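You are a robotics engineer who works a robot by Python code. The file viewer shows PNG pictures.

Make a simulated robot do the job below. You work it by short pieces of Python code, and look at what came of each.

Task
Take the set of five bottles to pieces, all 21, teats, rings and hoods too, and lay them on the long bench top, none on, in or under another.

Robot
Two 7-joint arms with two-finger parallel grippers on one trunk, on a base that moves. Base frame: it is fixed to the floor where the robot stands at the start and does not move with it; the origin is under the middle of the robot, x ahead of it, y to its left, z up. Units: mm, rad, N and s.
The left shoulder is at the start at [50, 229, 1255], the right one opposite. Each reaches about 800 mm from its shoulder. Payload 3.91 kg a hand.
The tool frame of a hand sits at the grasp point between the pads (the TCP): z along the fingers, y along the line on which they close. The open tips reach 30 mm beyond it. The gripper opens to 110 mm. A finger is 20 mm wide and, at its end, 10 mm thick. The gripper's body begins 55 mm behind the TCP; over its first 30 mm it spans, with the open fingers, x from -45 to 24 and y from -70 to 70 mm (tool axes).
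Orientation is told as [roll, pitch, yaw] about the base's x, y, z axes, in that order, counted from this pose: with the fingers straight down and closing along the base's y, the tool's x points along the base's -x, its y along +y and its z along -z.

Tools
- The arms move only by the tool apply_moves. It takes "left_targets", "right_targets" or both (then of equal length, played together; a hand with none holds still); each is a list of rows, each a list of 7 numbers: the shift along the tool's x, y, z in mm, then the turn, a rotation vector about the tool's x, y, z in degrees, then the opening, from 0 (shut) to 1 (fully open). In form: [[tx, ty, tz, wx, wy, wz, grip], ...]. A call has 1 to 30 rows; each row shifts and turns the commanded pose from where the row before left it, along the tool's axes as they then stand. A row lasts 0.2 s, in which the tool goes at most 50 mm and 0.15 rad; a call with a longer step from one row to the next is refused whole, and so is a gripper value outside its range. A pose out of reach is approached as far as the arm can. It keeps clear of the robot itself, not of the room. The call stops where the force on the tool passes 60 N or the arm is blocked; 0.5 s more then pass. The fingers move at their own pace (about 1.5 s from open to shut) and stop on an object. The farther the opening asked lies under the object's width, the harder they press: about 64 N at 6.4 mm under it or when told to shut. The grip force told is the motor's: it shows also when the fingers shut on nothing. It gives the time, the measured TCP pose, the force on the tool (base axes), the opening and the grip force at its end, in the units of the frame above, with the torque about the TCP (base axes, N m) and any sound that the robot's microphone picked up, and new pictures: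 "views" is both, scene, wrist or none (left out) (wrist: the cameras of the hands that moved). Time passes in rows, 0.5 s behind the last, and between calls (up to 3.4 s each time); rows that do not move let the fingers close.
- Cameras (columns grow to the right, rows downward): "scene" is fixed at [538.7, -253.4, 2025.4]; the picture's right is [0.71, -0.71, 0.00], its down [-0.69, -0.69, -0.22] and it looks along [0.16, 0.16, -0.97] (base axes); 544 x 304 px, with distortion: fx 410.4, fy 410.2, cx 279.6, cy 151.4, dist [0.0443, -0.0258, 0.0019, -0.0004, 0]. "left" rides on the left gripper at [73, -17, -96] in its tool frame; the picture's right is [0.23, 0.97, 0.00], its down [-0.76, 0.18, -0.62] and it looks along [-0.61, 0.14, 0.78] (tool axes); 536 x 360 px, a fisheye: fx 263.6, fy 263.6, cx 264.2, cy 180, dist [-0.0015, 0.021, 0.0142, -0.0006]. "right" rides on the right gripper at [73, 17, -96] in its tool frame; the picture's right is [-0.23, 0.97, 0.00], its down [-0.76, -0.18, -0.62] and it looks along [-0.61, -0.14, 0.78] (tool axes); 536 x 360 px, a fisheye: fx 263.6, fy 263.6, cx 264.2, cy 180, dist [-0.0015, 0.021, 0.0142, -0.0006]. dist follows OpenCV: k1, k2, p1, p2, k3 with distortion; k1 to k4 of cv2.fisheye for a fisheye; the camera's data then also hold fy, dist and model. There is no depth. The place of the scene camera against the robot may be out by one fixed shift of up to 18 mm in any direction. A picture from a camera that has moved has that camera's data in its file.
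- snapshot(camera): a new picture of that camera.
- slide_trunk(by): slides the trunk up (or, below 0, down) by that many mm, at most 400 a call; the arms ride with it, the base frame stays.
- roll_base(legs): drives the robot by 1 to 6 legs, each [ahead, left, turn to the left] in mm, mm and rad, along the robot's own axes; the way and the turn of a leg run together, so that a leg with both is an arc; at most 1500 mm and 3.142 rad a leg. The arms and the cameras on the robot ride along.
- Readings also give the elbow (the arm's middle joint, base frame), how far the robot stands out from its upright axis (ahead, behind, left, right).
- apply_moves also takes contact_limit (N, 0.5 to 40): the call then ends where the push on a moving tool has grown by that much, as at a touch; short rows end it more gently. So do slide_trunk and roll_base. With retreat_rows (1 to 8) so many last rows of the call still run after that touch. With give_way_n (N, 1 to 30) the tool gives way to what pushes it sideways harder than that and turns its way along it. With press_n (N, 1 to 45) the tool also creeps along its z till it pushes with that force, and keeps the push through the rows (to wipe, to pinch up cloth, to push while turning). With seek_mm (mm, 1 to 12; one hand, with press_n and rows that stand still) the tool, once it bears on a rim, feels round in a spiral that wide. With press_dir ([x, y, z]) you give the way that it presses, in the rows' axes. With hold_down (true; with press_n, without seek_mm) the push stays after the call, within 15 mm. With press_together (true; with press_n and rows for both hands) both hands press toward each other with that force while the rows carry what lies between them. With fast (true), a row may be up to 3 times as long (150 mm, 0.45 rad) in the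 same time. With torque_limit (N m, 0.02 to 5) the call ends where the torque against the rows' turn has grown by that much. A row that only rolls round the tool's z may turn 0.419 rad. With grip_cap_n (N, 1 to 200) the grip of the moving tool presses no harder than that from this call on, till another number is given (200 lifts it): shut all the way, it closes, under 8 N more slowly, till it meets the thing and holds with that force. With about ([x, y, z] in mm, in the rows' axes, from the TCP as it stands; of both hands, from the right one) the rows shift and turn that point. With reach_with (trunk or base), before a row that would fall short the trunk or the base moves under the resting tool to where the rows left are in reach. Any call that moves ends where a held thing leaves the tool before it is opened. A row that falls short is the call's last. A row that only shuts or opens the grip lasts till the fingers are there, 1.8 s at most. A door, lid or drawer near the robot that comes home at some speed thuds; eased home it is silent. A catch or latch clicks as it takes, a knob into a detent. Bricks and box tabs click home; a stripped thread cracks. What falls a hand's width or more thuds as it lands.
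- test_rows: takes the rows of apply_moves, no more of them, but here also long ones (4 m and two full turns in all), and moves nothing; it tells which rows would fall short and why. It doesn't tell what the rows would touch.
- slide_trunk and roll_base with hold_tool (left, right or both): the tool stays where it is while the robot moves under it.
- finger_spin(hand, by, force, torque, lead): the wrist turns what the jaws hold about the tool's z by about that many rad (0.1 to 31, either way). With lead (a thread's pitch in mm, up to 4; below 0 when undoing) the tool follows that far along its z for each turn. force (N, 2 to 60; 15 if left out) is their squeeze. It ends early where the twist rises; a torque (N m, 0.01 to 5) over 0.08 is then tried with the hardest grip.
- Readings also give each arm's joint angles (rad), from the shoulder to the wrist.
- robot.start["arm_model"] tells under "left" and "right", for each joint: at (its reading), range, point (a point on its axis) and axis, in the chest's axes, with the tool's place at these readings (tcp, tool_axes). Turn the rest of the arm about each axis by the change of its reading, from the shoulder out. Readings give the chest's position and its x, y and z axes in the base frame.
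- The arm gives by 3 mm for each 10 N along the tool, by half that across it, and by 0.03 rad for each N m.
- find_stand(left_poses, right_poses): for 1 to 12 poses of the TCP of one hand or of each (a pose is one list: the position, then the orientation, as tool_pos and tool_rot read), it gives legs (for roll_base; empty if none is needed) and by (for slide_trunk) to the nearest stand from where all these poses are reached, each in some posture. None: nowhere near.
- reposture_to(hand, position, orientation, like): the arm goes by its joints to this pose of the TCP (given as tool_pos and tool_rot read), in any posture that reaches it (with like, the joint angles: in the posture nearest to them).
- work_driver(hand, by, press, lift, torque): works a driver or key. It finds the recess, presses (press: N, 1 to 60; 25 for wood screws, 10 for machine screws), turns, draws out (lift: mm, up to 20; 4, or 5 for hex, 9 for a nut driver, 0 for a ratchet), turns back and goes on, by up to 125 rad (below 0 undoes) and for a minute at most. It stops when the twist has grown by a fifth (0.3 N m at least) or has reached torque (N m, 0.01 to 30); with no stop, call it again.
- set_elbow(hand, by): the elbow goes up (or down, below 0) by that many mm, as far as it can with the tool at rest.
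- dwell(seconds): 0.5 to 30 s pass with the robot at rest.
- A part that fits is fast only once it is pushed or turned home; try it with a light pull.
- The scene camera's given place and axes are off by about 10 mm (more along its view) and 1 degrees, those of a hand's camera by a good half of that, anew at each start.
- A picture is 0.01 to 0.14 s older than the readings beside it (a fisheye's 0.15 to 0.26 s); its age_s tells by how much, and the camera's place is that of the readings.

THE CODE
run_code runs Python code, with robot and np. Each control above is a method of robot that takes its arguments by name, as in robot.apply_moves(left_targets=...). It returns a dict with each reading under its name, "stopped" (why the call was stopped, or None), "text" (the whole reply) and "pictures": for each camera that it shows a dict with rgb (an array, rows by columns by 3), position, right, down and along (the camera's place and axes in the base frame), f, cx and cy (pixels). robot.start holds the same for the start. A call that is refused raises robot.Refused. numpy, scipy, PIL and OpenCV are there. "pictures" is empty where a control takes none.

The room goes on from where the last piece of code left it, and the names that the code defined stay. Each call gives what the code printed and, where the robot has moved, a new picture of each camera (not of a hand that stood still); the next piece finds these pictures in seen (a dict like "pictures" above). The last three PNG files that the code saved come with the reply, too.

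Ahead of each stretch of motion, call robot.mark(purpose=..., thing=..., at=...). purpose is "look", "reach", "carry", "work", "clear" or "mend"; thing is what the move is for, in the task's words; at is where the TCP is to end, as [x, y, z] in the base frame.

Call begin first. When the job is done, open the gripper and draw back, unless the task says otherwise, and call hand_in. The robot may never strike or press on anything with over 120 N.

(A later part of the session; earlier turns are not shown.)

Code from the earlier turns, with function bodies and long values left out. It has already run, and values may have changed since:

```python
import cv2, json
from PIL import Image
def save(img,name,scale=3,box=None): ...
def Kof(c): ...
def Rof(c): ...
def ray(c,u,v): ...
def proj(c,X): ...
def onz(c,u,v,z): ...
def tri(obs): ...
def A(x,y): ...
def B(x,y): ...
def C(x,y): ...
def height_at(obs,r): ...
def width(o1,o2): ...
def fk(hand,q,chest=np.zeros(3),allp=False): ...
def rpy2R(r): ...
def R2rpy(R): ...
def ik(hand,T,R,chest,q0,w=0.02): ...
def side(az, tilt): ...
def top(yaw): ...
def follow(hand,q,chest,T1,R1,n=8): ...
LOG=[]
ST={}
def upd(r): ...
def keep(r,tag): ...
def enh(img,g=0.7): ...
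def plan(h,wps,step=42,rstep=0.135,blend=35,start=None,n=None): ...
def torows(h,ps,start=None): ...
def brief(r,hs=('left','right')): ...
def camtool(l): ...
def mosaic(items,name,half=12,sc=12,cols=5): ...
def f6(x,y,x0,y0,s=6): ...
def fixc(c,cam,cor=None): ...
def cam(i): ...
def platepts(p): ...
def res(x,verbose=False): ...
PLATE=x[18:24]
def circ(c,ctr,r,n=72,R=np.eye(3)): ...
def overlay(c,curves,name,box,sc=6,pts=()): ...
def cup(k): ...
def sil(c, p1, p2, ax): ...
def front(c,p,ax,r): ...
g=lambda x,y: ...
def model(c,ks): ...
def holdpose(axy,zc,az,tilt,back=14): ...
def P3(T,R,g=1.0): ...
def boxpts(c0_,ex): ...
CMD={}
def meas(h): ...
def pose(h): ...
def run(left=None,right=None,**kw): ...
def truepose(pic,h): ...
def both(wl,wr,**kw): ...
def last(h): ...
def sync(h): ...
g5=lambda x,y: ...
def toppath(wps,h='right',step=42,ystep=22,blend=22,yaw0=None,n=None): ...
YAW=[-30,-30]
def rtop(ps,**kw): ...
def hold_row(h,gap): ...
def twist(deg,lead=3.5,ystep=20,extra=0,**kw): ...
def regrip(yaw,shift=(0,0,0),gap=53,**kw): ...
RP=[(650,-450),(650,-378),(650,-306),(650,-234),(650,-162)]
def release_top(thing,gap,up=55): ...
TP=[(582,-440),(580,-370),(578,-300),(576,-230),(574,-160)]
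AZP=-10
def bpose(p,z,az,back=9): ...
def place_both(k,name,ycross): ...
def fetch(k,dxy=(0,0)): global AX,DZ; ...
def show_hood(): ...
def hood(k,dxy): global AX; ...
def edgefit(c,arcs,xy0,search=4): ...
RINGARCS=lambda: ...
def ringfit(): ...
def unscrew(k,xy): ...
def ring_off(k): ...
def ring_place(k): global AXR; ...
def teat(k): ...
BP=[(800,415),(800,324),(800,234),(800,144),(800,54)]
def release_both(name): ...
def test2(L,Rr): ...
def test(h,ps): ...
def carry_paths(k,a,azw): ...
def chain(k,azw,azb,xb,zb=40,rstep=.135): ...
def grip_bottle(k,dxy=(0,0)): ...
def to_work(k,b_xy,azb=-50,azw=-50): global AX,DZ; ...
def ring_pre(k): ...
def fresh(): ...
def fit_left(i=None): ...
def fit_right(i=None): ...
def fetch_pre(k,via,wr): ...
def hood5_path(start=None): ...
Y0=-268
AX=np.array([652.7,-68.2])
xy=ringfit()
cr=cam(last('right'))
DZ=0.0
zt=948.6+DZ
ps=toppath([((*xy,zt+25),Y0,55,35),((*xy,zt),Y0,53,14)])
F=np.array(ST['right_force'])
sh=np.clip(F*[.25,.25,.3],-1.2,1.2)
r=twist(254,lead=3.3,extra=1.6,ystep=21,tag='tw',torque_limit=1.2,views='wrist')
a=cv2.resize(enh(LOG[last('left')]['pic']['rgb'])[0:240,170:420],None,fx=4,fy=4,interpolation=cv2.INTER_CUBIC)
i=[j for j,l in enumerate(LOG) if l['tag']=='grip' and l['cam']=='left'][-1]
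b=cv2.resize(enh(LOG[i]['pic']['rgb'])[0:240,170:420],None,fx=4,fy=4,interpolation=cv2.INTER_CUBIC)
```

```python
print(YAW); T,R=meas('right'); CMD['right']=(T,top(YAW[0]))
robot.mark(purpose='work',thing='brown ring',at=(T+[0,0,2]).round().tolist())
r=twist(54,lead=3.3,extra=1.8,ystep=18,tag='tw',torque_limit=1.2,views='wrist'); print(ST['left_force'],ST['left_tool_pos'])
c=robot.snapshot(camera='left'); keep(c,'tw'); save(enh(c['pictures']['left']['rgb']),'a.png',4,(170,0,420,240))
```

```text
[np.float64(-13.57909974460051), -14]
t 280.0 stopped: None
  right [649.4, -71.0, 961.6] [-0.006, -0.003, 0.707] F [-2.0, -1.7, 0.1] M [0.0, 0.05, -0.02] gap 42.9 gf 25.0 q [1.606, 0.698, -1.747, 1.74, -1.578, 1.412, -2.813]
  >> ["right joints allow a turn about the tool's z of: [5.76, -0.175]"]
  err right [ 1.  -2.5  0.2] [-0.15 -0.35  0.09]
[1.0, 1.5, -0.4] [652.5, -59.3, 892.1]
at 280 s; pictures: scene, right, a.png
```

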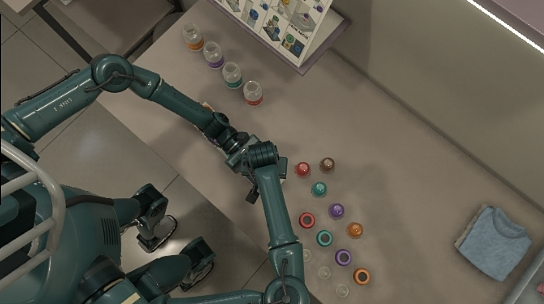

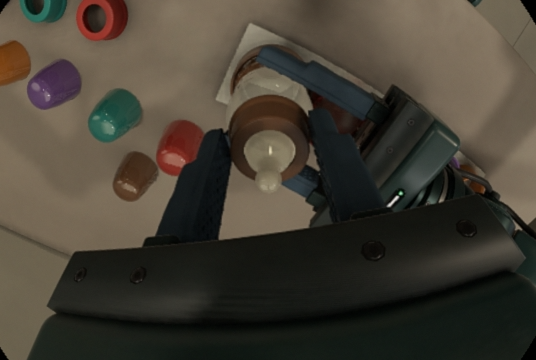

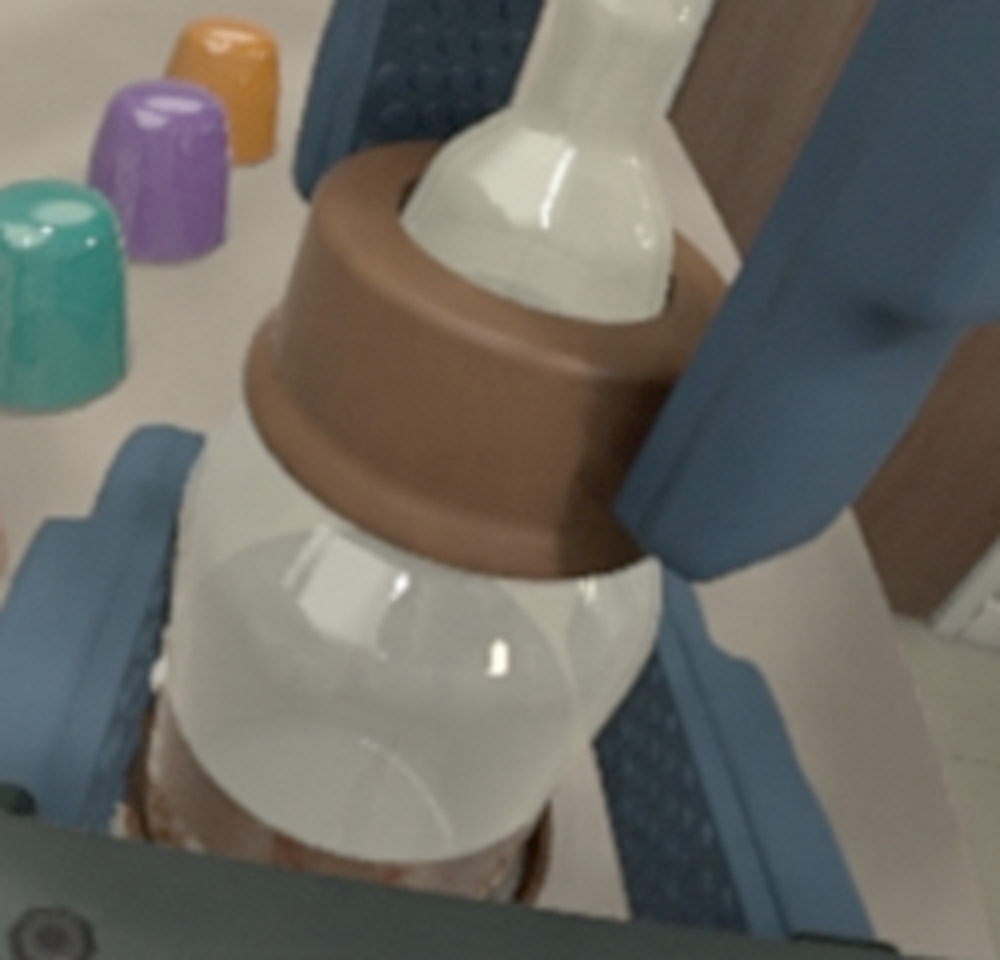

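```python
T,R=pose('right')
robot.mark(purpose='carry',thing='brown ring',at=[*RP[4],856])
r=rtop(toppath([(T+[-.6,-.5,4],None,None,4),(T+[-.6,-.5,28],None,None,5)],blend=0),tag='ringlift',contact_limit=6,views='wrist'); print(ST['left_force'],ST['left_tool_pos'])
c=robot.snapshot(camera='left'); keep(c,'ringlift'); save(enh(c['pictures']['left']['rgb']),'a.png',3,(170,0,420,240))
```

```text
t 281.7 stopped: None
  right [647.9, -69.0, 989.4] [-0.006, -0.006, 0.704] F [0.3, 0.3, -0.1] M [-0.01, -0.02, -0.03] gap 42.9 gf 25.2 q [1.662, 0.702, -1.735, 1.751, -1.529, 1.45, -2.81]
  >> ["right joints allow a turn about the tool's z of: [5.76, -0.175]", 'heard: pop']
  err right [0.1 0.  0. ] [-0.04 -0.48 -0.09]
[-0.1, 0.5, -0.3] [651.0, -59.5, 893.2]
at 282 s; pictures: scene, right, a.png
```

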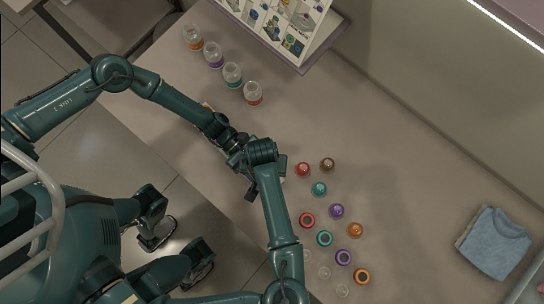

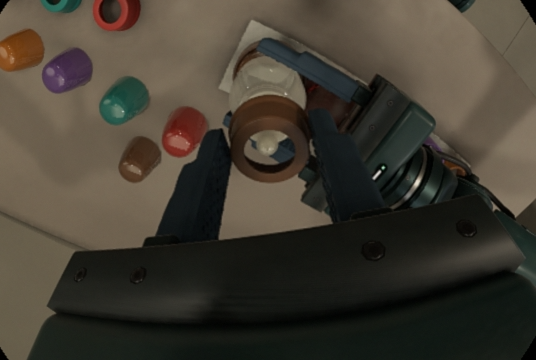

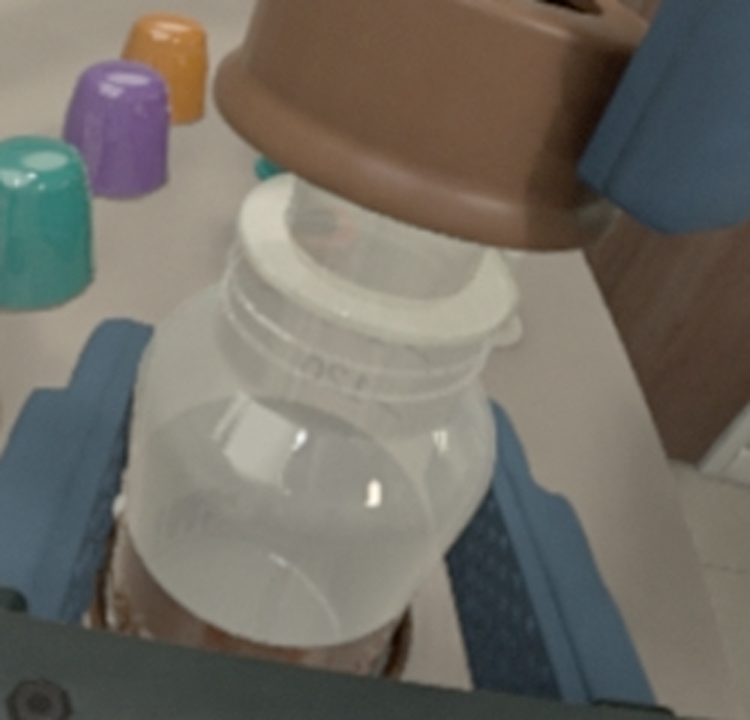

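```python
T,R=pose('right'); AXR=meas('right')[0][:2]+[1.5,0]; RP[4]=(650,-160); DZ=3.3
ps=toppath([((T[0],T[1],1030),25,None,25),((650,-160,1005),-15),((*RP[4],915),-38),((*RP[4],864),-40,None,25)],ystep=8.4,blend=15)
test('right',ps); r=rtop(ps,tag='ringcarry',quiet=True); assert r['stopped'] is None
T,R=pose('right'); r=rtop(toppath([(T-[0,0,18],None,None,3)]),tag='ringdown',contact_limit=3,views='wrist'); YAW[0]=-40
print(sync('right')[0]); assert r['stopped']
release_top('brown ring',56,45); zt=964.2+DZ
robot.mark(purpose='reach',thing='brown teat',at=[*AXR.round().tolist(),round(zt)])
ps=toppath([((650,-150,1015),-25,46),((*AXR,1022),-4,40),((*AXR,zt+38),0,39,20)],ystep=8.4,blend=20)
test('right',ps); r=rtop(ps,tag='teatpre',views='wrist'); assert r['stopped'] is None
print(sync('right')[0]); cr=cam(last('right'))
overlay(cr,[circ(cr,[*AXR,z+DZ],r_,144) for z,r_ in [(874.6,27),(930.7,17.5),(965,5)]],'a.png',(210,30,330,150),6);
```

```text
every row is in reach
t 285.7 stopped: stopped in row 4 (right hand): the force on the tool changed by as much as was asked; the commanded pose now lies on the row's line, as far along as the tool got
  right [651.7, -162.0, 857.9] [0.005, -0.008, -0.697] F [-0.5, 0.4, 0.6] M [-0.02, -0.02, 0.01] gap 42.9 gf 25.7 q [1.457, 0.852, -1.871, 1.644, -1.689, 1.189, -1.623]
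  >> ["right joints allow a turn about the tool's z of: [4.538, -1.396]", "stopped in row 4 (right hand): the force on the tool changed by as much as was asked; the commanded pose now lies on the row's line, as far along as the tool got"]
  err right [ 1.7 -2.  11.9] [-0.07 -0.54  0.07]
[ 651.149 -159.11   859.206]
every row is in reach
t 288.9 stopped: None
  right [649.1, -70.7, 1003.2] [0.002, 0.002, 0.001] F [0.4, 0.2, 0.5] M [-0.01, 0.01, -0.03] gap 38.8 gf 0.1 q [1.702, 0.707, -1.73, 1.742, -1.482, 1.48, -2.124]
  >> ["right joints allow a turn about the tool's z of: [5.061, -0.873]"]
  err right [-0.3 -1.7 -2.3] [0.11 0.11 0.06]
[ 649.32   -71.023 1002.138]
at 289 s; pictures: scene, right, a.png
```

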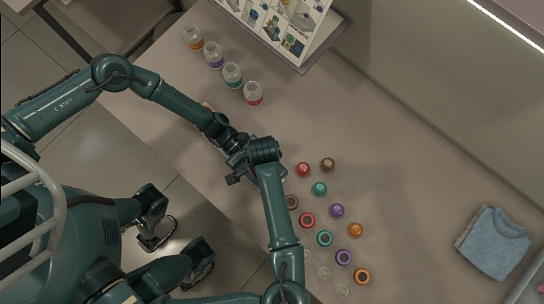

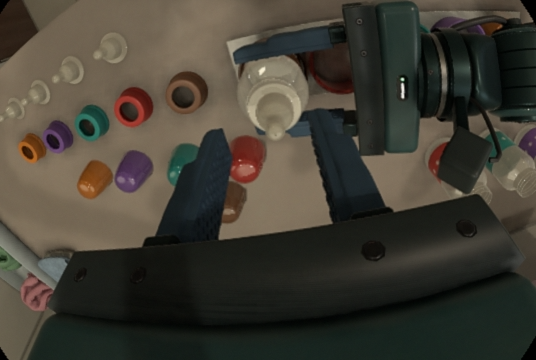

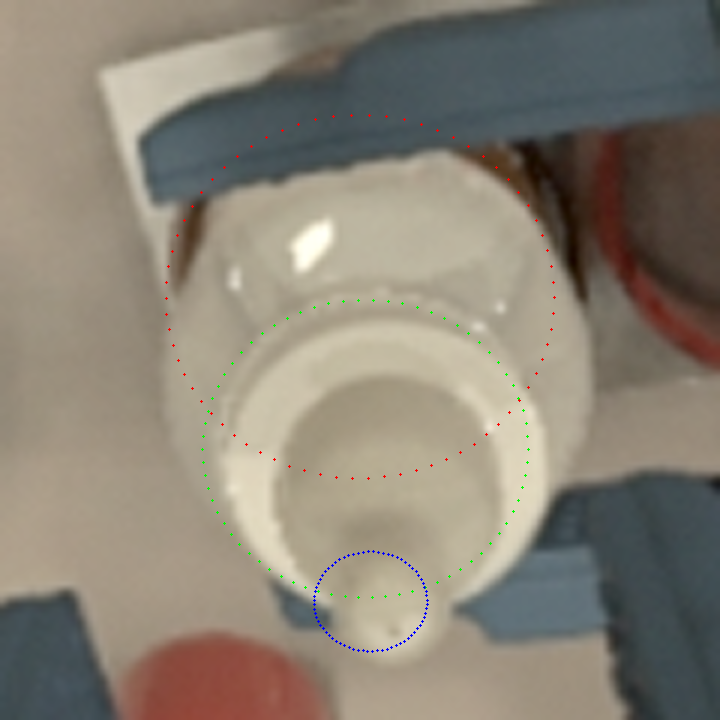

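```python
AXR=np.array([651.8,-67.5]); zt=966.5
ps=toppath([((*AXR,zt+14),0,38,25),((*AXR,zt),0,36,14)]); ps.append((ps[-1][0],ps[-1][1],0))
r=rtop(ps,tag='teatgrip',grip_cap_n=15); assert 20<ST['right_finger_gap']<26 and r['stopped'] is None
T,R=pose('right'); robot.mark(purpose='carry',thing='brown teat',at=[*TP[4],854])
r=rtop(toppath([(T+[0,0,18],0,None,6)]),tag='teatlift',contact_limit=15,views='wrist'); assert r['stopped'] is None
c=robot.snapshot(camera='left'); upd(c); keep(c,'teatlift'); save(enh(c['pictures']['left']['rgb']),'a.png',3,(170,0,420,240))
TL,RL=sync('left'); print(TL)
T,R=pose('right')
wr=[((T[0]-22,T[1]-28,T[2]+12),-4,None,22),((574,-160,975),-25),((*TP[4],905),-36),((*TP[4],862),-40,None,22)]
c_=bpose((700,-25),928,-45);d_=bpose(BP[4],922,AZP);e_=bpose(BP[4],887,AZP)
wl=[(TL+[0,0,1],RL,None,.5),(TL+[0,0,42],RL,None,14),(c_[0],c_[1]),(d_[0],d_[1]),(e_[0],e_[1],None,22)]
L=plan('left',wl,blend=10); Rr=toppath(wr,ystep=8,blend=18); print(len(L),len(Rr))
Rr2=Rr+[Rr[-1]]*(len(L)-len(Rr))
print(robot.test_rows(left_targets=torows('left',L),right_targets=torows('right',Rr2))['text'])
```

```text
t 290.8 stopped: None
  right [650.8, -69.9, 965.6] [0.002, 0.002, 0.001] F [0.1, 1.2, -0.7] M [0.0, -0.02, -0.01] gap 22.8 gf 10.9 q [1.635, 0.691, -1.756, 1.724, -1.539, 1.421, -2.121]
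  >> ["right joints allow a turn about the tool's z of: [5.061, -0.873]", 'heard: snap']
  err right [-1.  -2.4 -0.9] [0.11 0.11 0.06]
t 291.9 stopped: None
  right [653.1, -67.7, 987.0] [0.002, 0.002, 0.001] F [-0.5, -0.1, -0.4] M [0.01, -0.01, 0.0] gap 22.8 gf 10.9 q [1.667, 0.688, -1.733, 1.723, -1.51, 1.457, -2.122]
  >> ["right joints allow a turn about the tool's z of: [5.061, -0.873]", 'heard: pop']
  err right [ 1.3 -0.2  2.5] [0.11 0.11 0.06]
[651.525 -59.622 891.991]
17 8
every row is in reach
at 292 s; pictures: scene, right, a.png
```

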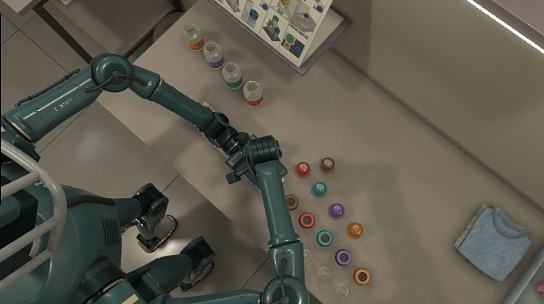

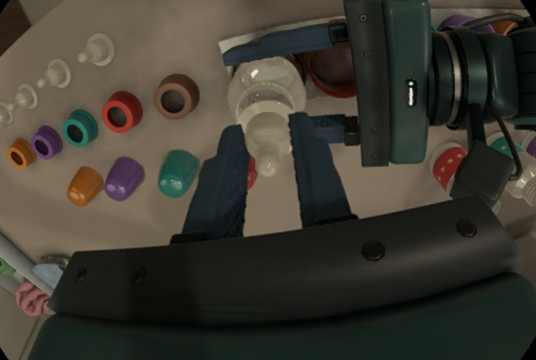

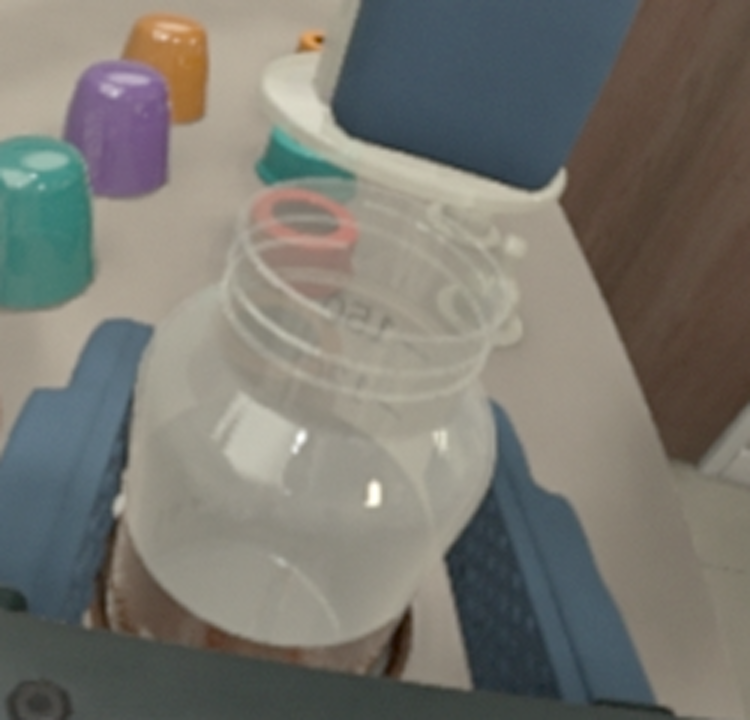

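```python
robot.mark(purpose='carry',thing='brown teat and brown bottle',at=e_[0].round().tolist())
Rr=toppath(wr,ystep=8,blend=18,n=11); Rr2=Rr+[Rr[-1]]*(len(L)-len(Rr)); test2(L,Rr2)
r=rtop(Rr2,left=L,tag='placeboth'); assert r['stopped'] is None
robot.mark(purpose='carry',thing='brown teat',at=[*TP[4],853])
T,R=pose('right'); r=rtop(toppath([(T-[0,0,16],None,None,2.5)]),tag='teatdown',contact_limit=3,views='wrist')
robot.mark(purpose='carry',thing='brown bottle',at=(e_[0]-[0,0,7]).round().tolist())
T,R=pose('left'); r=run(left=plan('left',[(T-[0,0,15],R,None,2.5)]),tag='bottledown',contact_limit=3,views='wrist')
print(sync('left')[0],sync('right')[0],ST['left_elbow'])
```

```text
every row is in reach
t 296.2 stopped: None
  left [789.3, 57.3, 889.9] [0.019, 1.311, 2.982] F [-0.5, 0.0, 0.6] M [-0.04, 0.05, 0.04] gap 54.2 gf 36.9 q [1.349, 0.031, -2.15, 1.274, -0.084, -1.086, -0.997]
  right [573.1, -158.0, 861.9] [-0.002, 0.0, -0.7] F [0.5, 0.9, -0.4] M [-0.01, -0.04, 0.02] gap 22.8 gf 10.7 q [1.45, 1.012, -1.895, 1.96, -1.805, 1.206, -1.445]
  >> ["left joints allow a turn about the tool's z of: [2.269, -4.538]", "right joints allow a turn about the tool's z of: [4.538, -1.571]"]
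  err left [-2.1  1.8  0.6] [-0.3  -0.07 -0.2 ]
  err right [-0.9  2.  -0.1] [-0.09  0.07 -0.11]
t 297.8 stopped: stopped in row 5 (right hand): the force on the tool changed by as much as was asked; the commanded pose now lies on the row's line, as far along as the tool got
  right [574.5, -160.0, 855.9] [-0.002, 0.0, -0.7] F [0.1, 0.4, 0.5] M [0.01, -0.02, 0.01] gap 22.8 gf 10.7 q [1.435, 1.004, -1.899, 1.944, -1.815, 1.192, -1.447]
  >> ["right joints allow a turn about the tool's z of: [4.538, -1.571]", "stopped in row 5 (right hand): the force on the tool changed by as much as was asked; the commanded pose now lies on the row's line, as far along as the tool got"]
  err right [0.5 0.  9.9] [-0.09  0.07 -0.11]
t 299.3 stopped: stopped in row 5 (left hand): the force on the tool changed by as much as was asked; the commanded pose now lies on the row's line, as far along as the tool got
  left [790.4, 56.3, 882.3] [0.019, 1.311, 2.981] F [0.5, 0.2, 1.1] M [0.04, 0.0, 0.02] gap 54.2 gf 36.8 q [1.333, 0.026, -2.152, 1.253, -0.098, -1.079, -0.99]
  >> ["left joints allow a turn about the tool's z of: [2.269, -4.538]", "stopped in row 5 (left hand): the force on the tool changed by as much as was asked; the commanded pose now lies on the row's line, as far along as the tool got"]
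  err left [-1.   0.8  8. ] [-0.3  -0.07 -0.25]
[790.676  56.624 882.734] [ 574.332 -157.854  855.041] [530.9, 319.7, 1108.0]
at 299 s; pictures: scene, right, left
```

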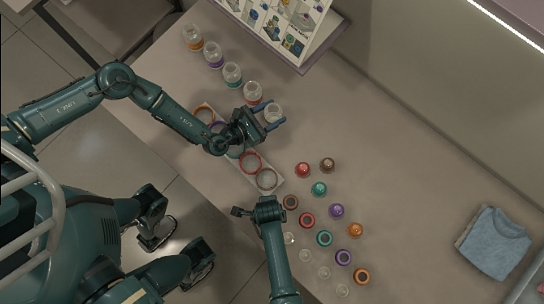

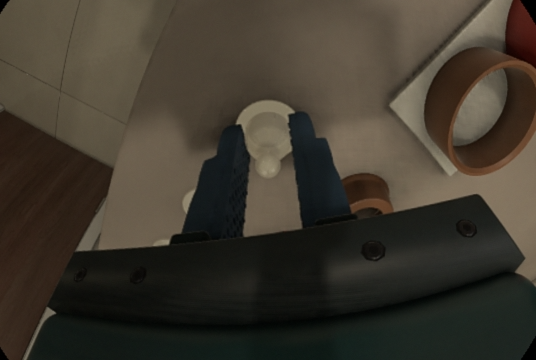

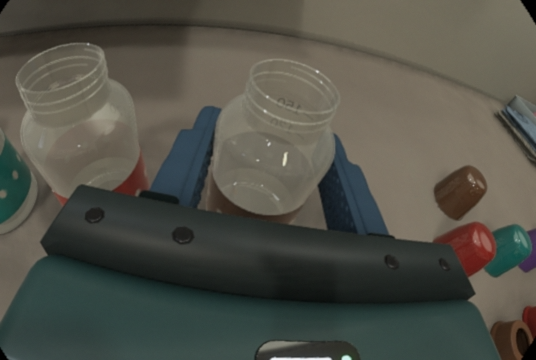

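```python
release_both('brown')
TL,RL=pose('left')
wl=[(TL+[-35,15,75],RL,85),((600,240,1060),side(-15,30),110)]
wr=[((545,-185,1010),-30,80),((490,-240,1070),-20,110)]
n=max(len(plan('left',wl)),len(toppath(wr,ystep=8)))
L=plan('left',wl,n=n);Rr=toppath(wr,ystep=8,n=n);test2(L,Rr)
robot.mark(purpose='clear',thing='the pieces of the set',at=[600,240,1060])
r=rtop(Rr,left=L,tag='end',views='both')
c=robot.snapshot(camera='scene'); save(enh(c['pictures']['scene']['rgb']),'a.png',5,(160,10,400,304))
save(enh(LOG[last('right')]['pic']['rgb']),'b.png',3)
```

```text
left hand would fall short: row 7 (row 7: joint 4 at its end (1 is at the shoulder); short by 18.0 mm and 0.017 rad; the last pose is in reach with the trunk moved by 50.0 mm; with reach_with the robot looks for a place from which the rows are in reach)
Traceback (most recent call last):
  File "code71", line 7, in <module>
    L=plan('left',wl,n=n);Rr=toppath(wr,ystep=8,n=n);test2(L,Rr)
                                                     ~~~~~^^^^^^
  File "code44", line 5, in test2
    t=robot.test_rows(left_targets=torows('left',L),right_targets=torows('right',Rr))['text']; print(t); assert t.startswith('every row')
                                                                                                                ~~~~~~~~~~~~^^^^^^^^^^^^^
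AssertionError
at 301 s; pictures: scene, right, left
```

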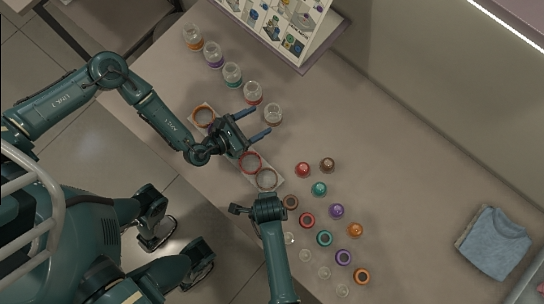

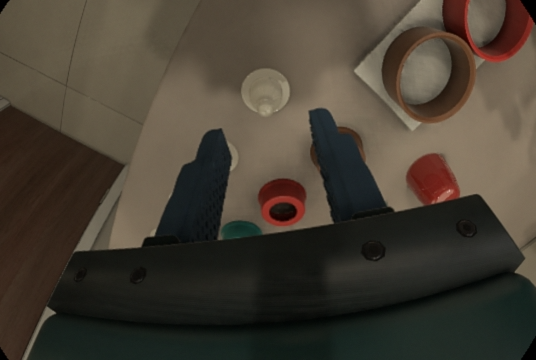

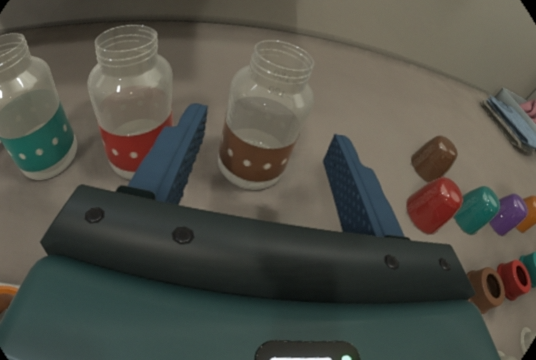

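```python
TL,RL=pose('left')
wl=[(TL+[-35,8,75],RL,85),((640,110,1050),side(-15,25),110)]
n=max(len(plan('left',wl)),len(toppath(wr,ystep=8)))
L=plan('left',wl,n=n);Rr=toppath(wr,ystep=8,n=n);test2(L,Rr)
robot.mark(purpose='clear',thing='the pieces of the set',at=[640,110,1050])
r=rtop(Rr,left=L,tag='end',views='both')
c=robot.snapshot(camera='scene'); cs=fixc(c['pictures']['scene'],'scene')
overlay(cs,[],'a.png',(160,10,400,304),4,pts=[proj(cs,p)[0] for p in platepts(PLATE).values()])
save(enh(LOG[last('right')]['pic']['rgb']),'b.png',3)
```

```text
every row is in reach
t 302.3 stopped: None
  left [637.4, 109.2, 1048.6] [-0.008, 1.137, 2.872] F [1.1, -0.2, 0.1] M [-0.01, -0.01, -0.03] gap 109.5 gf 0.0 q [1.751, 0.394, -1.962, 2.236, 0.34, -1.421, -1.251]
  right [490.5, -238.7, 1070.7] [0.004, -0.006, -0.347] F [0.9, 0.4, 0.6] M [-0.05, 0.0, -0.02] gap 109.8 gf 0.0 q [1.845, 1.496, -1.576, 2.283, -1.382, 1.754, -1.997]
  >> ["left joints allow a turn about the tool's z of: [2.618, -4.712]", "right joints allow a turn about the tool's z of: [4.887, -0.873]"]
  err left [-2.6 -0.8 -1.4] [ 0.15 -0.19 -0.03]
  err right [0.5 1.3 0.7] [ 0.1  -0.4   0.12]
at 302 s; pictures: scene, right, left, a.png, b.png
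```

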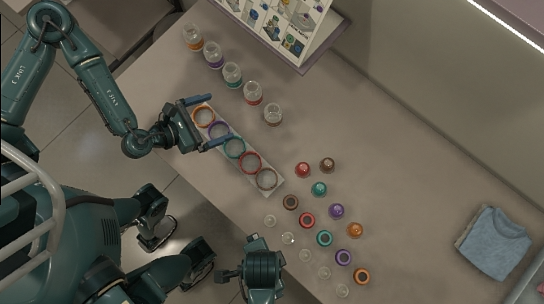

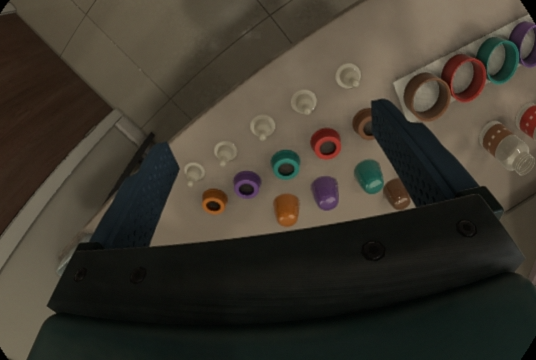

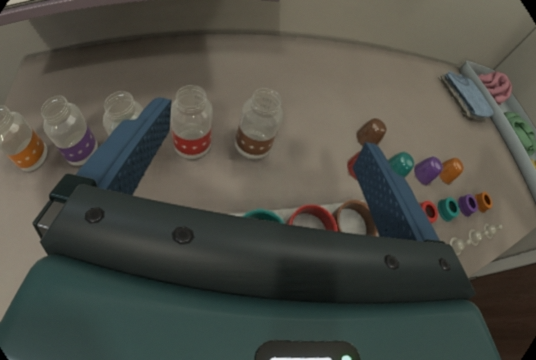

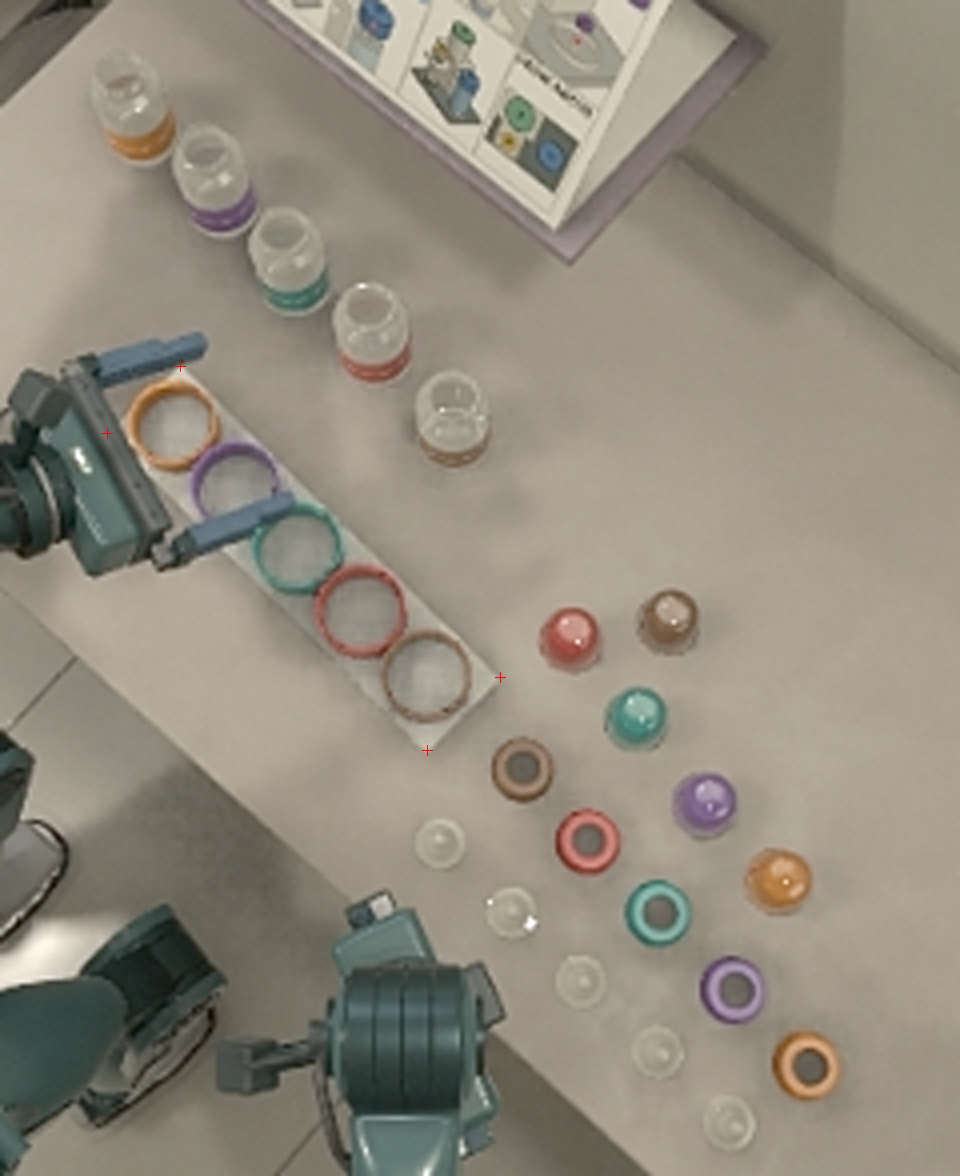

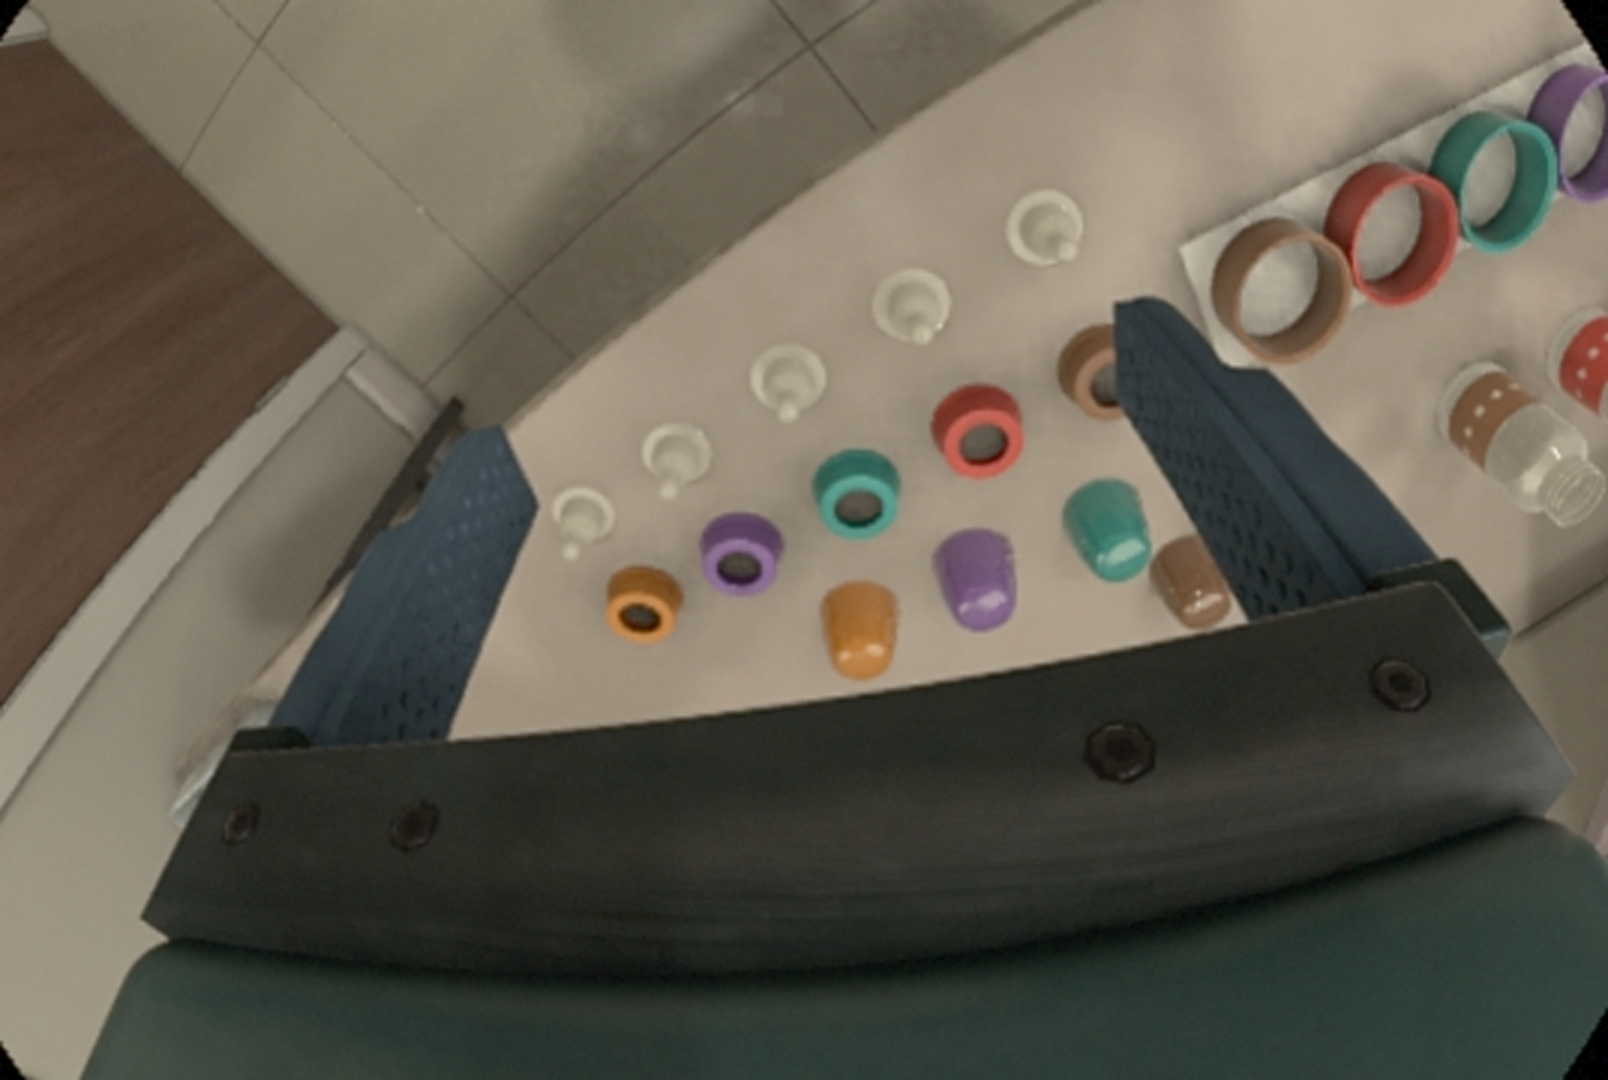

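Request:
hand_in()

```text
Handed in.
```

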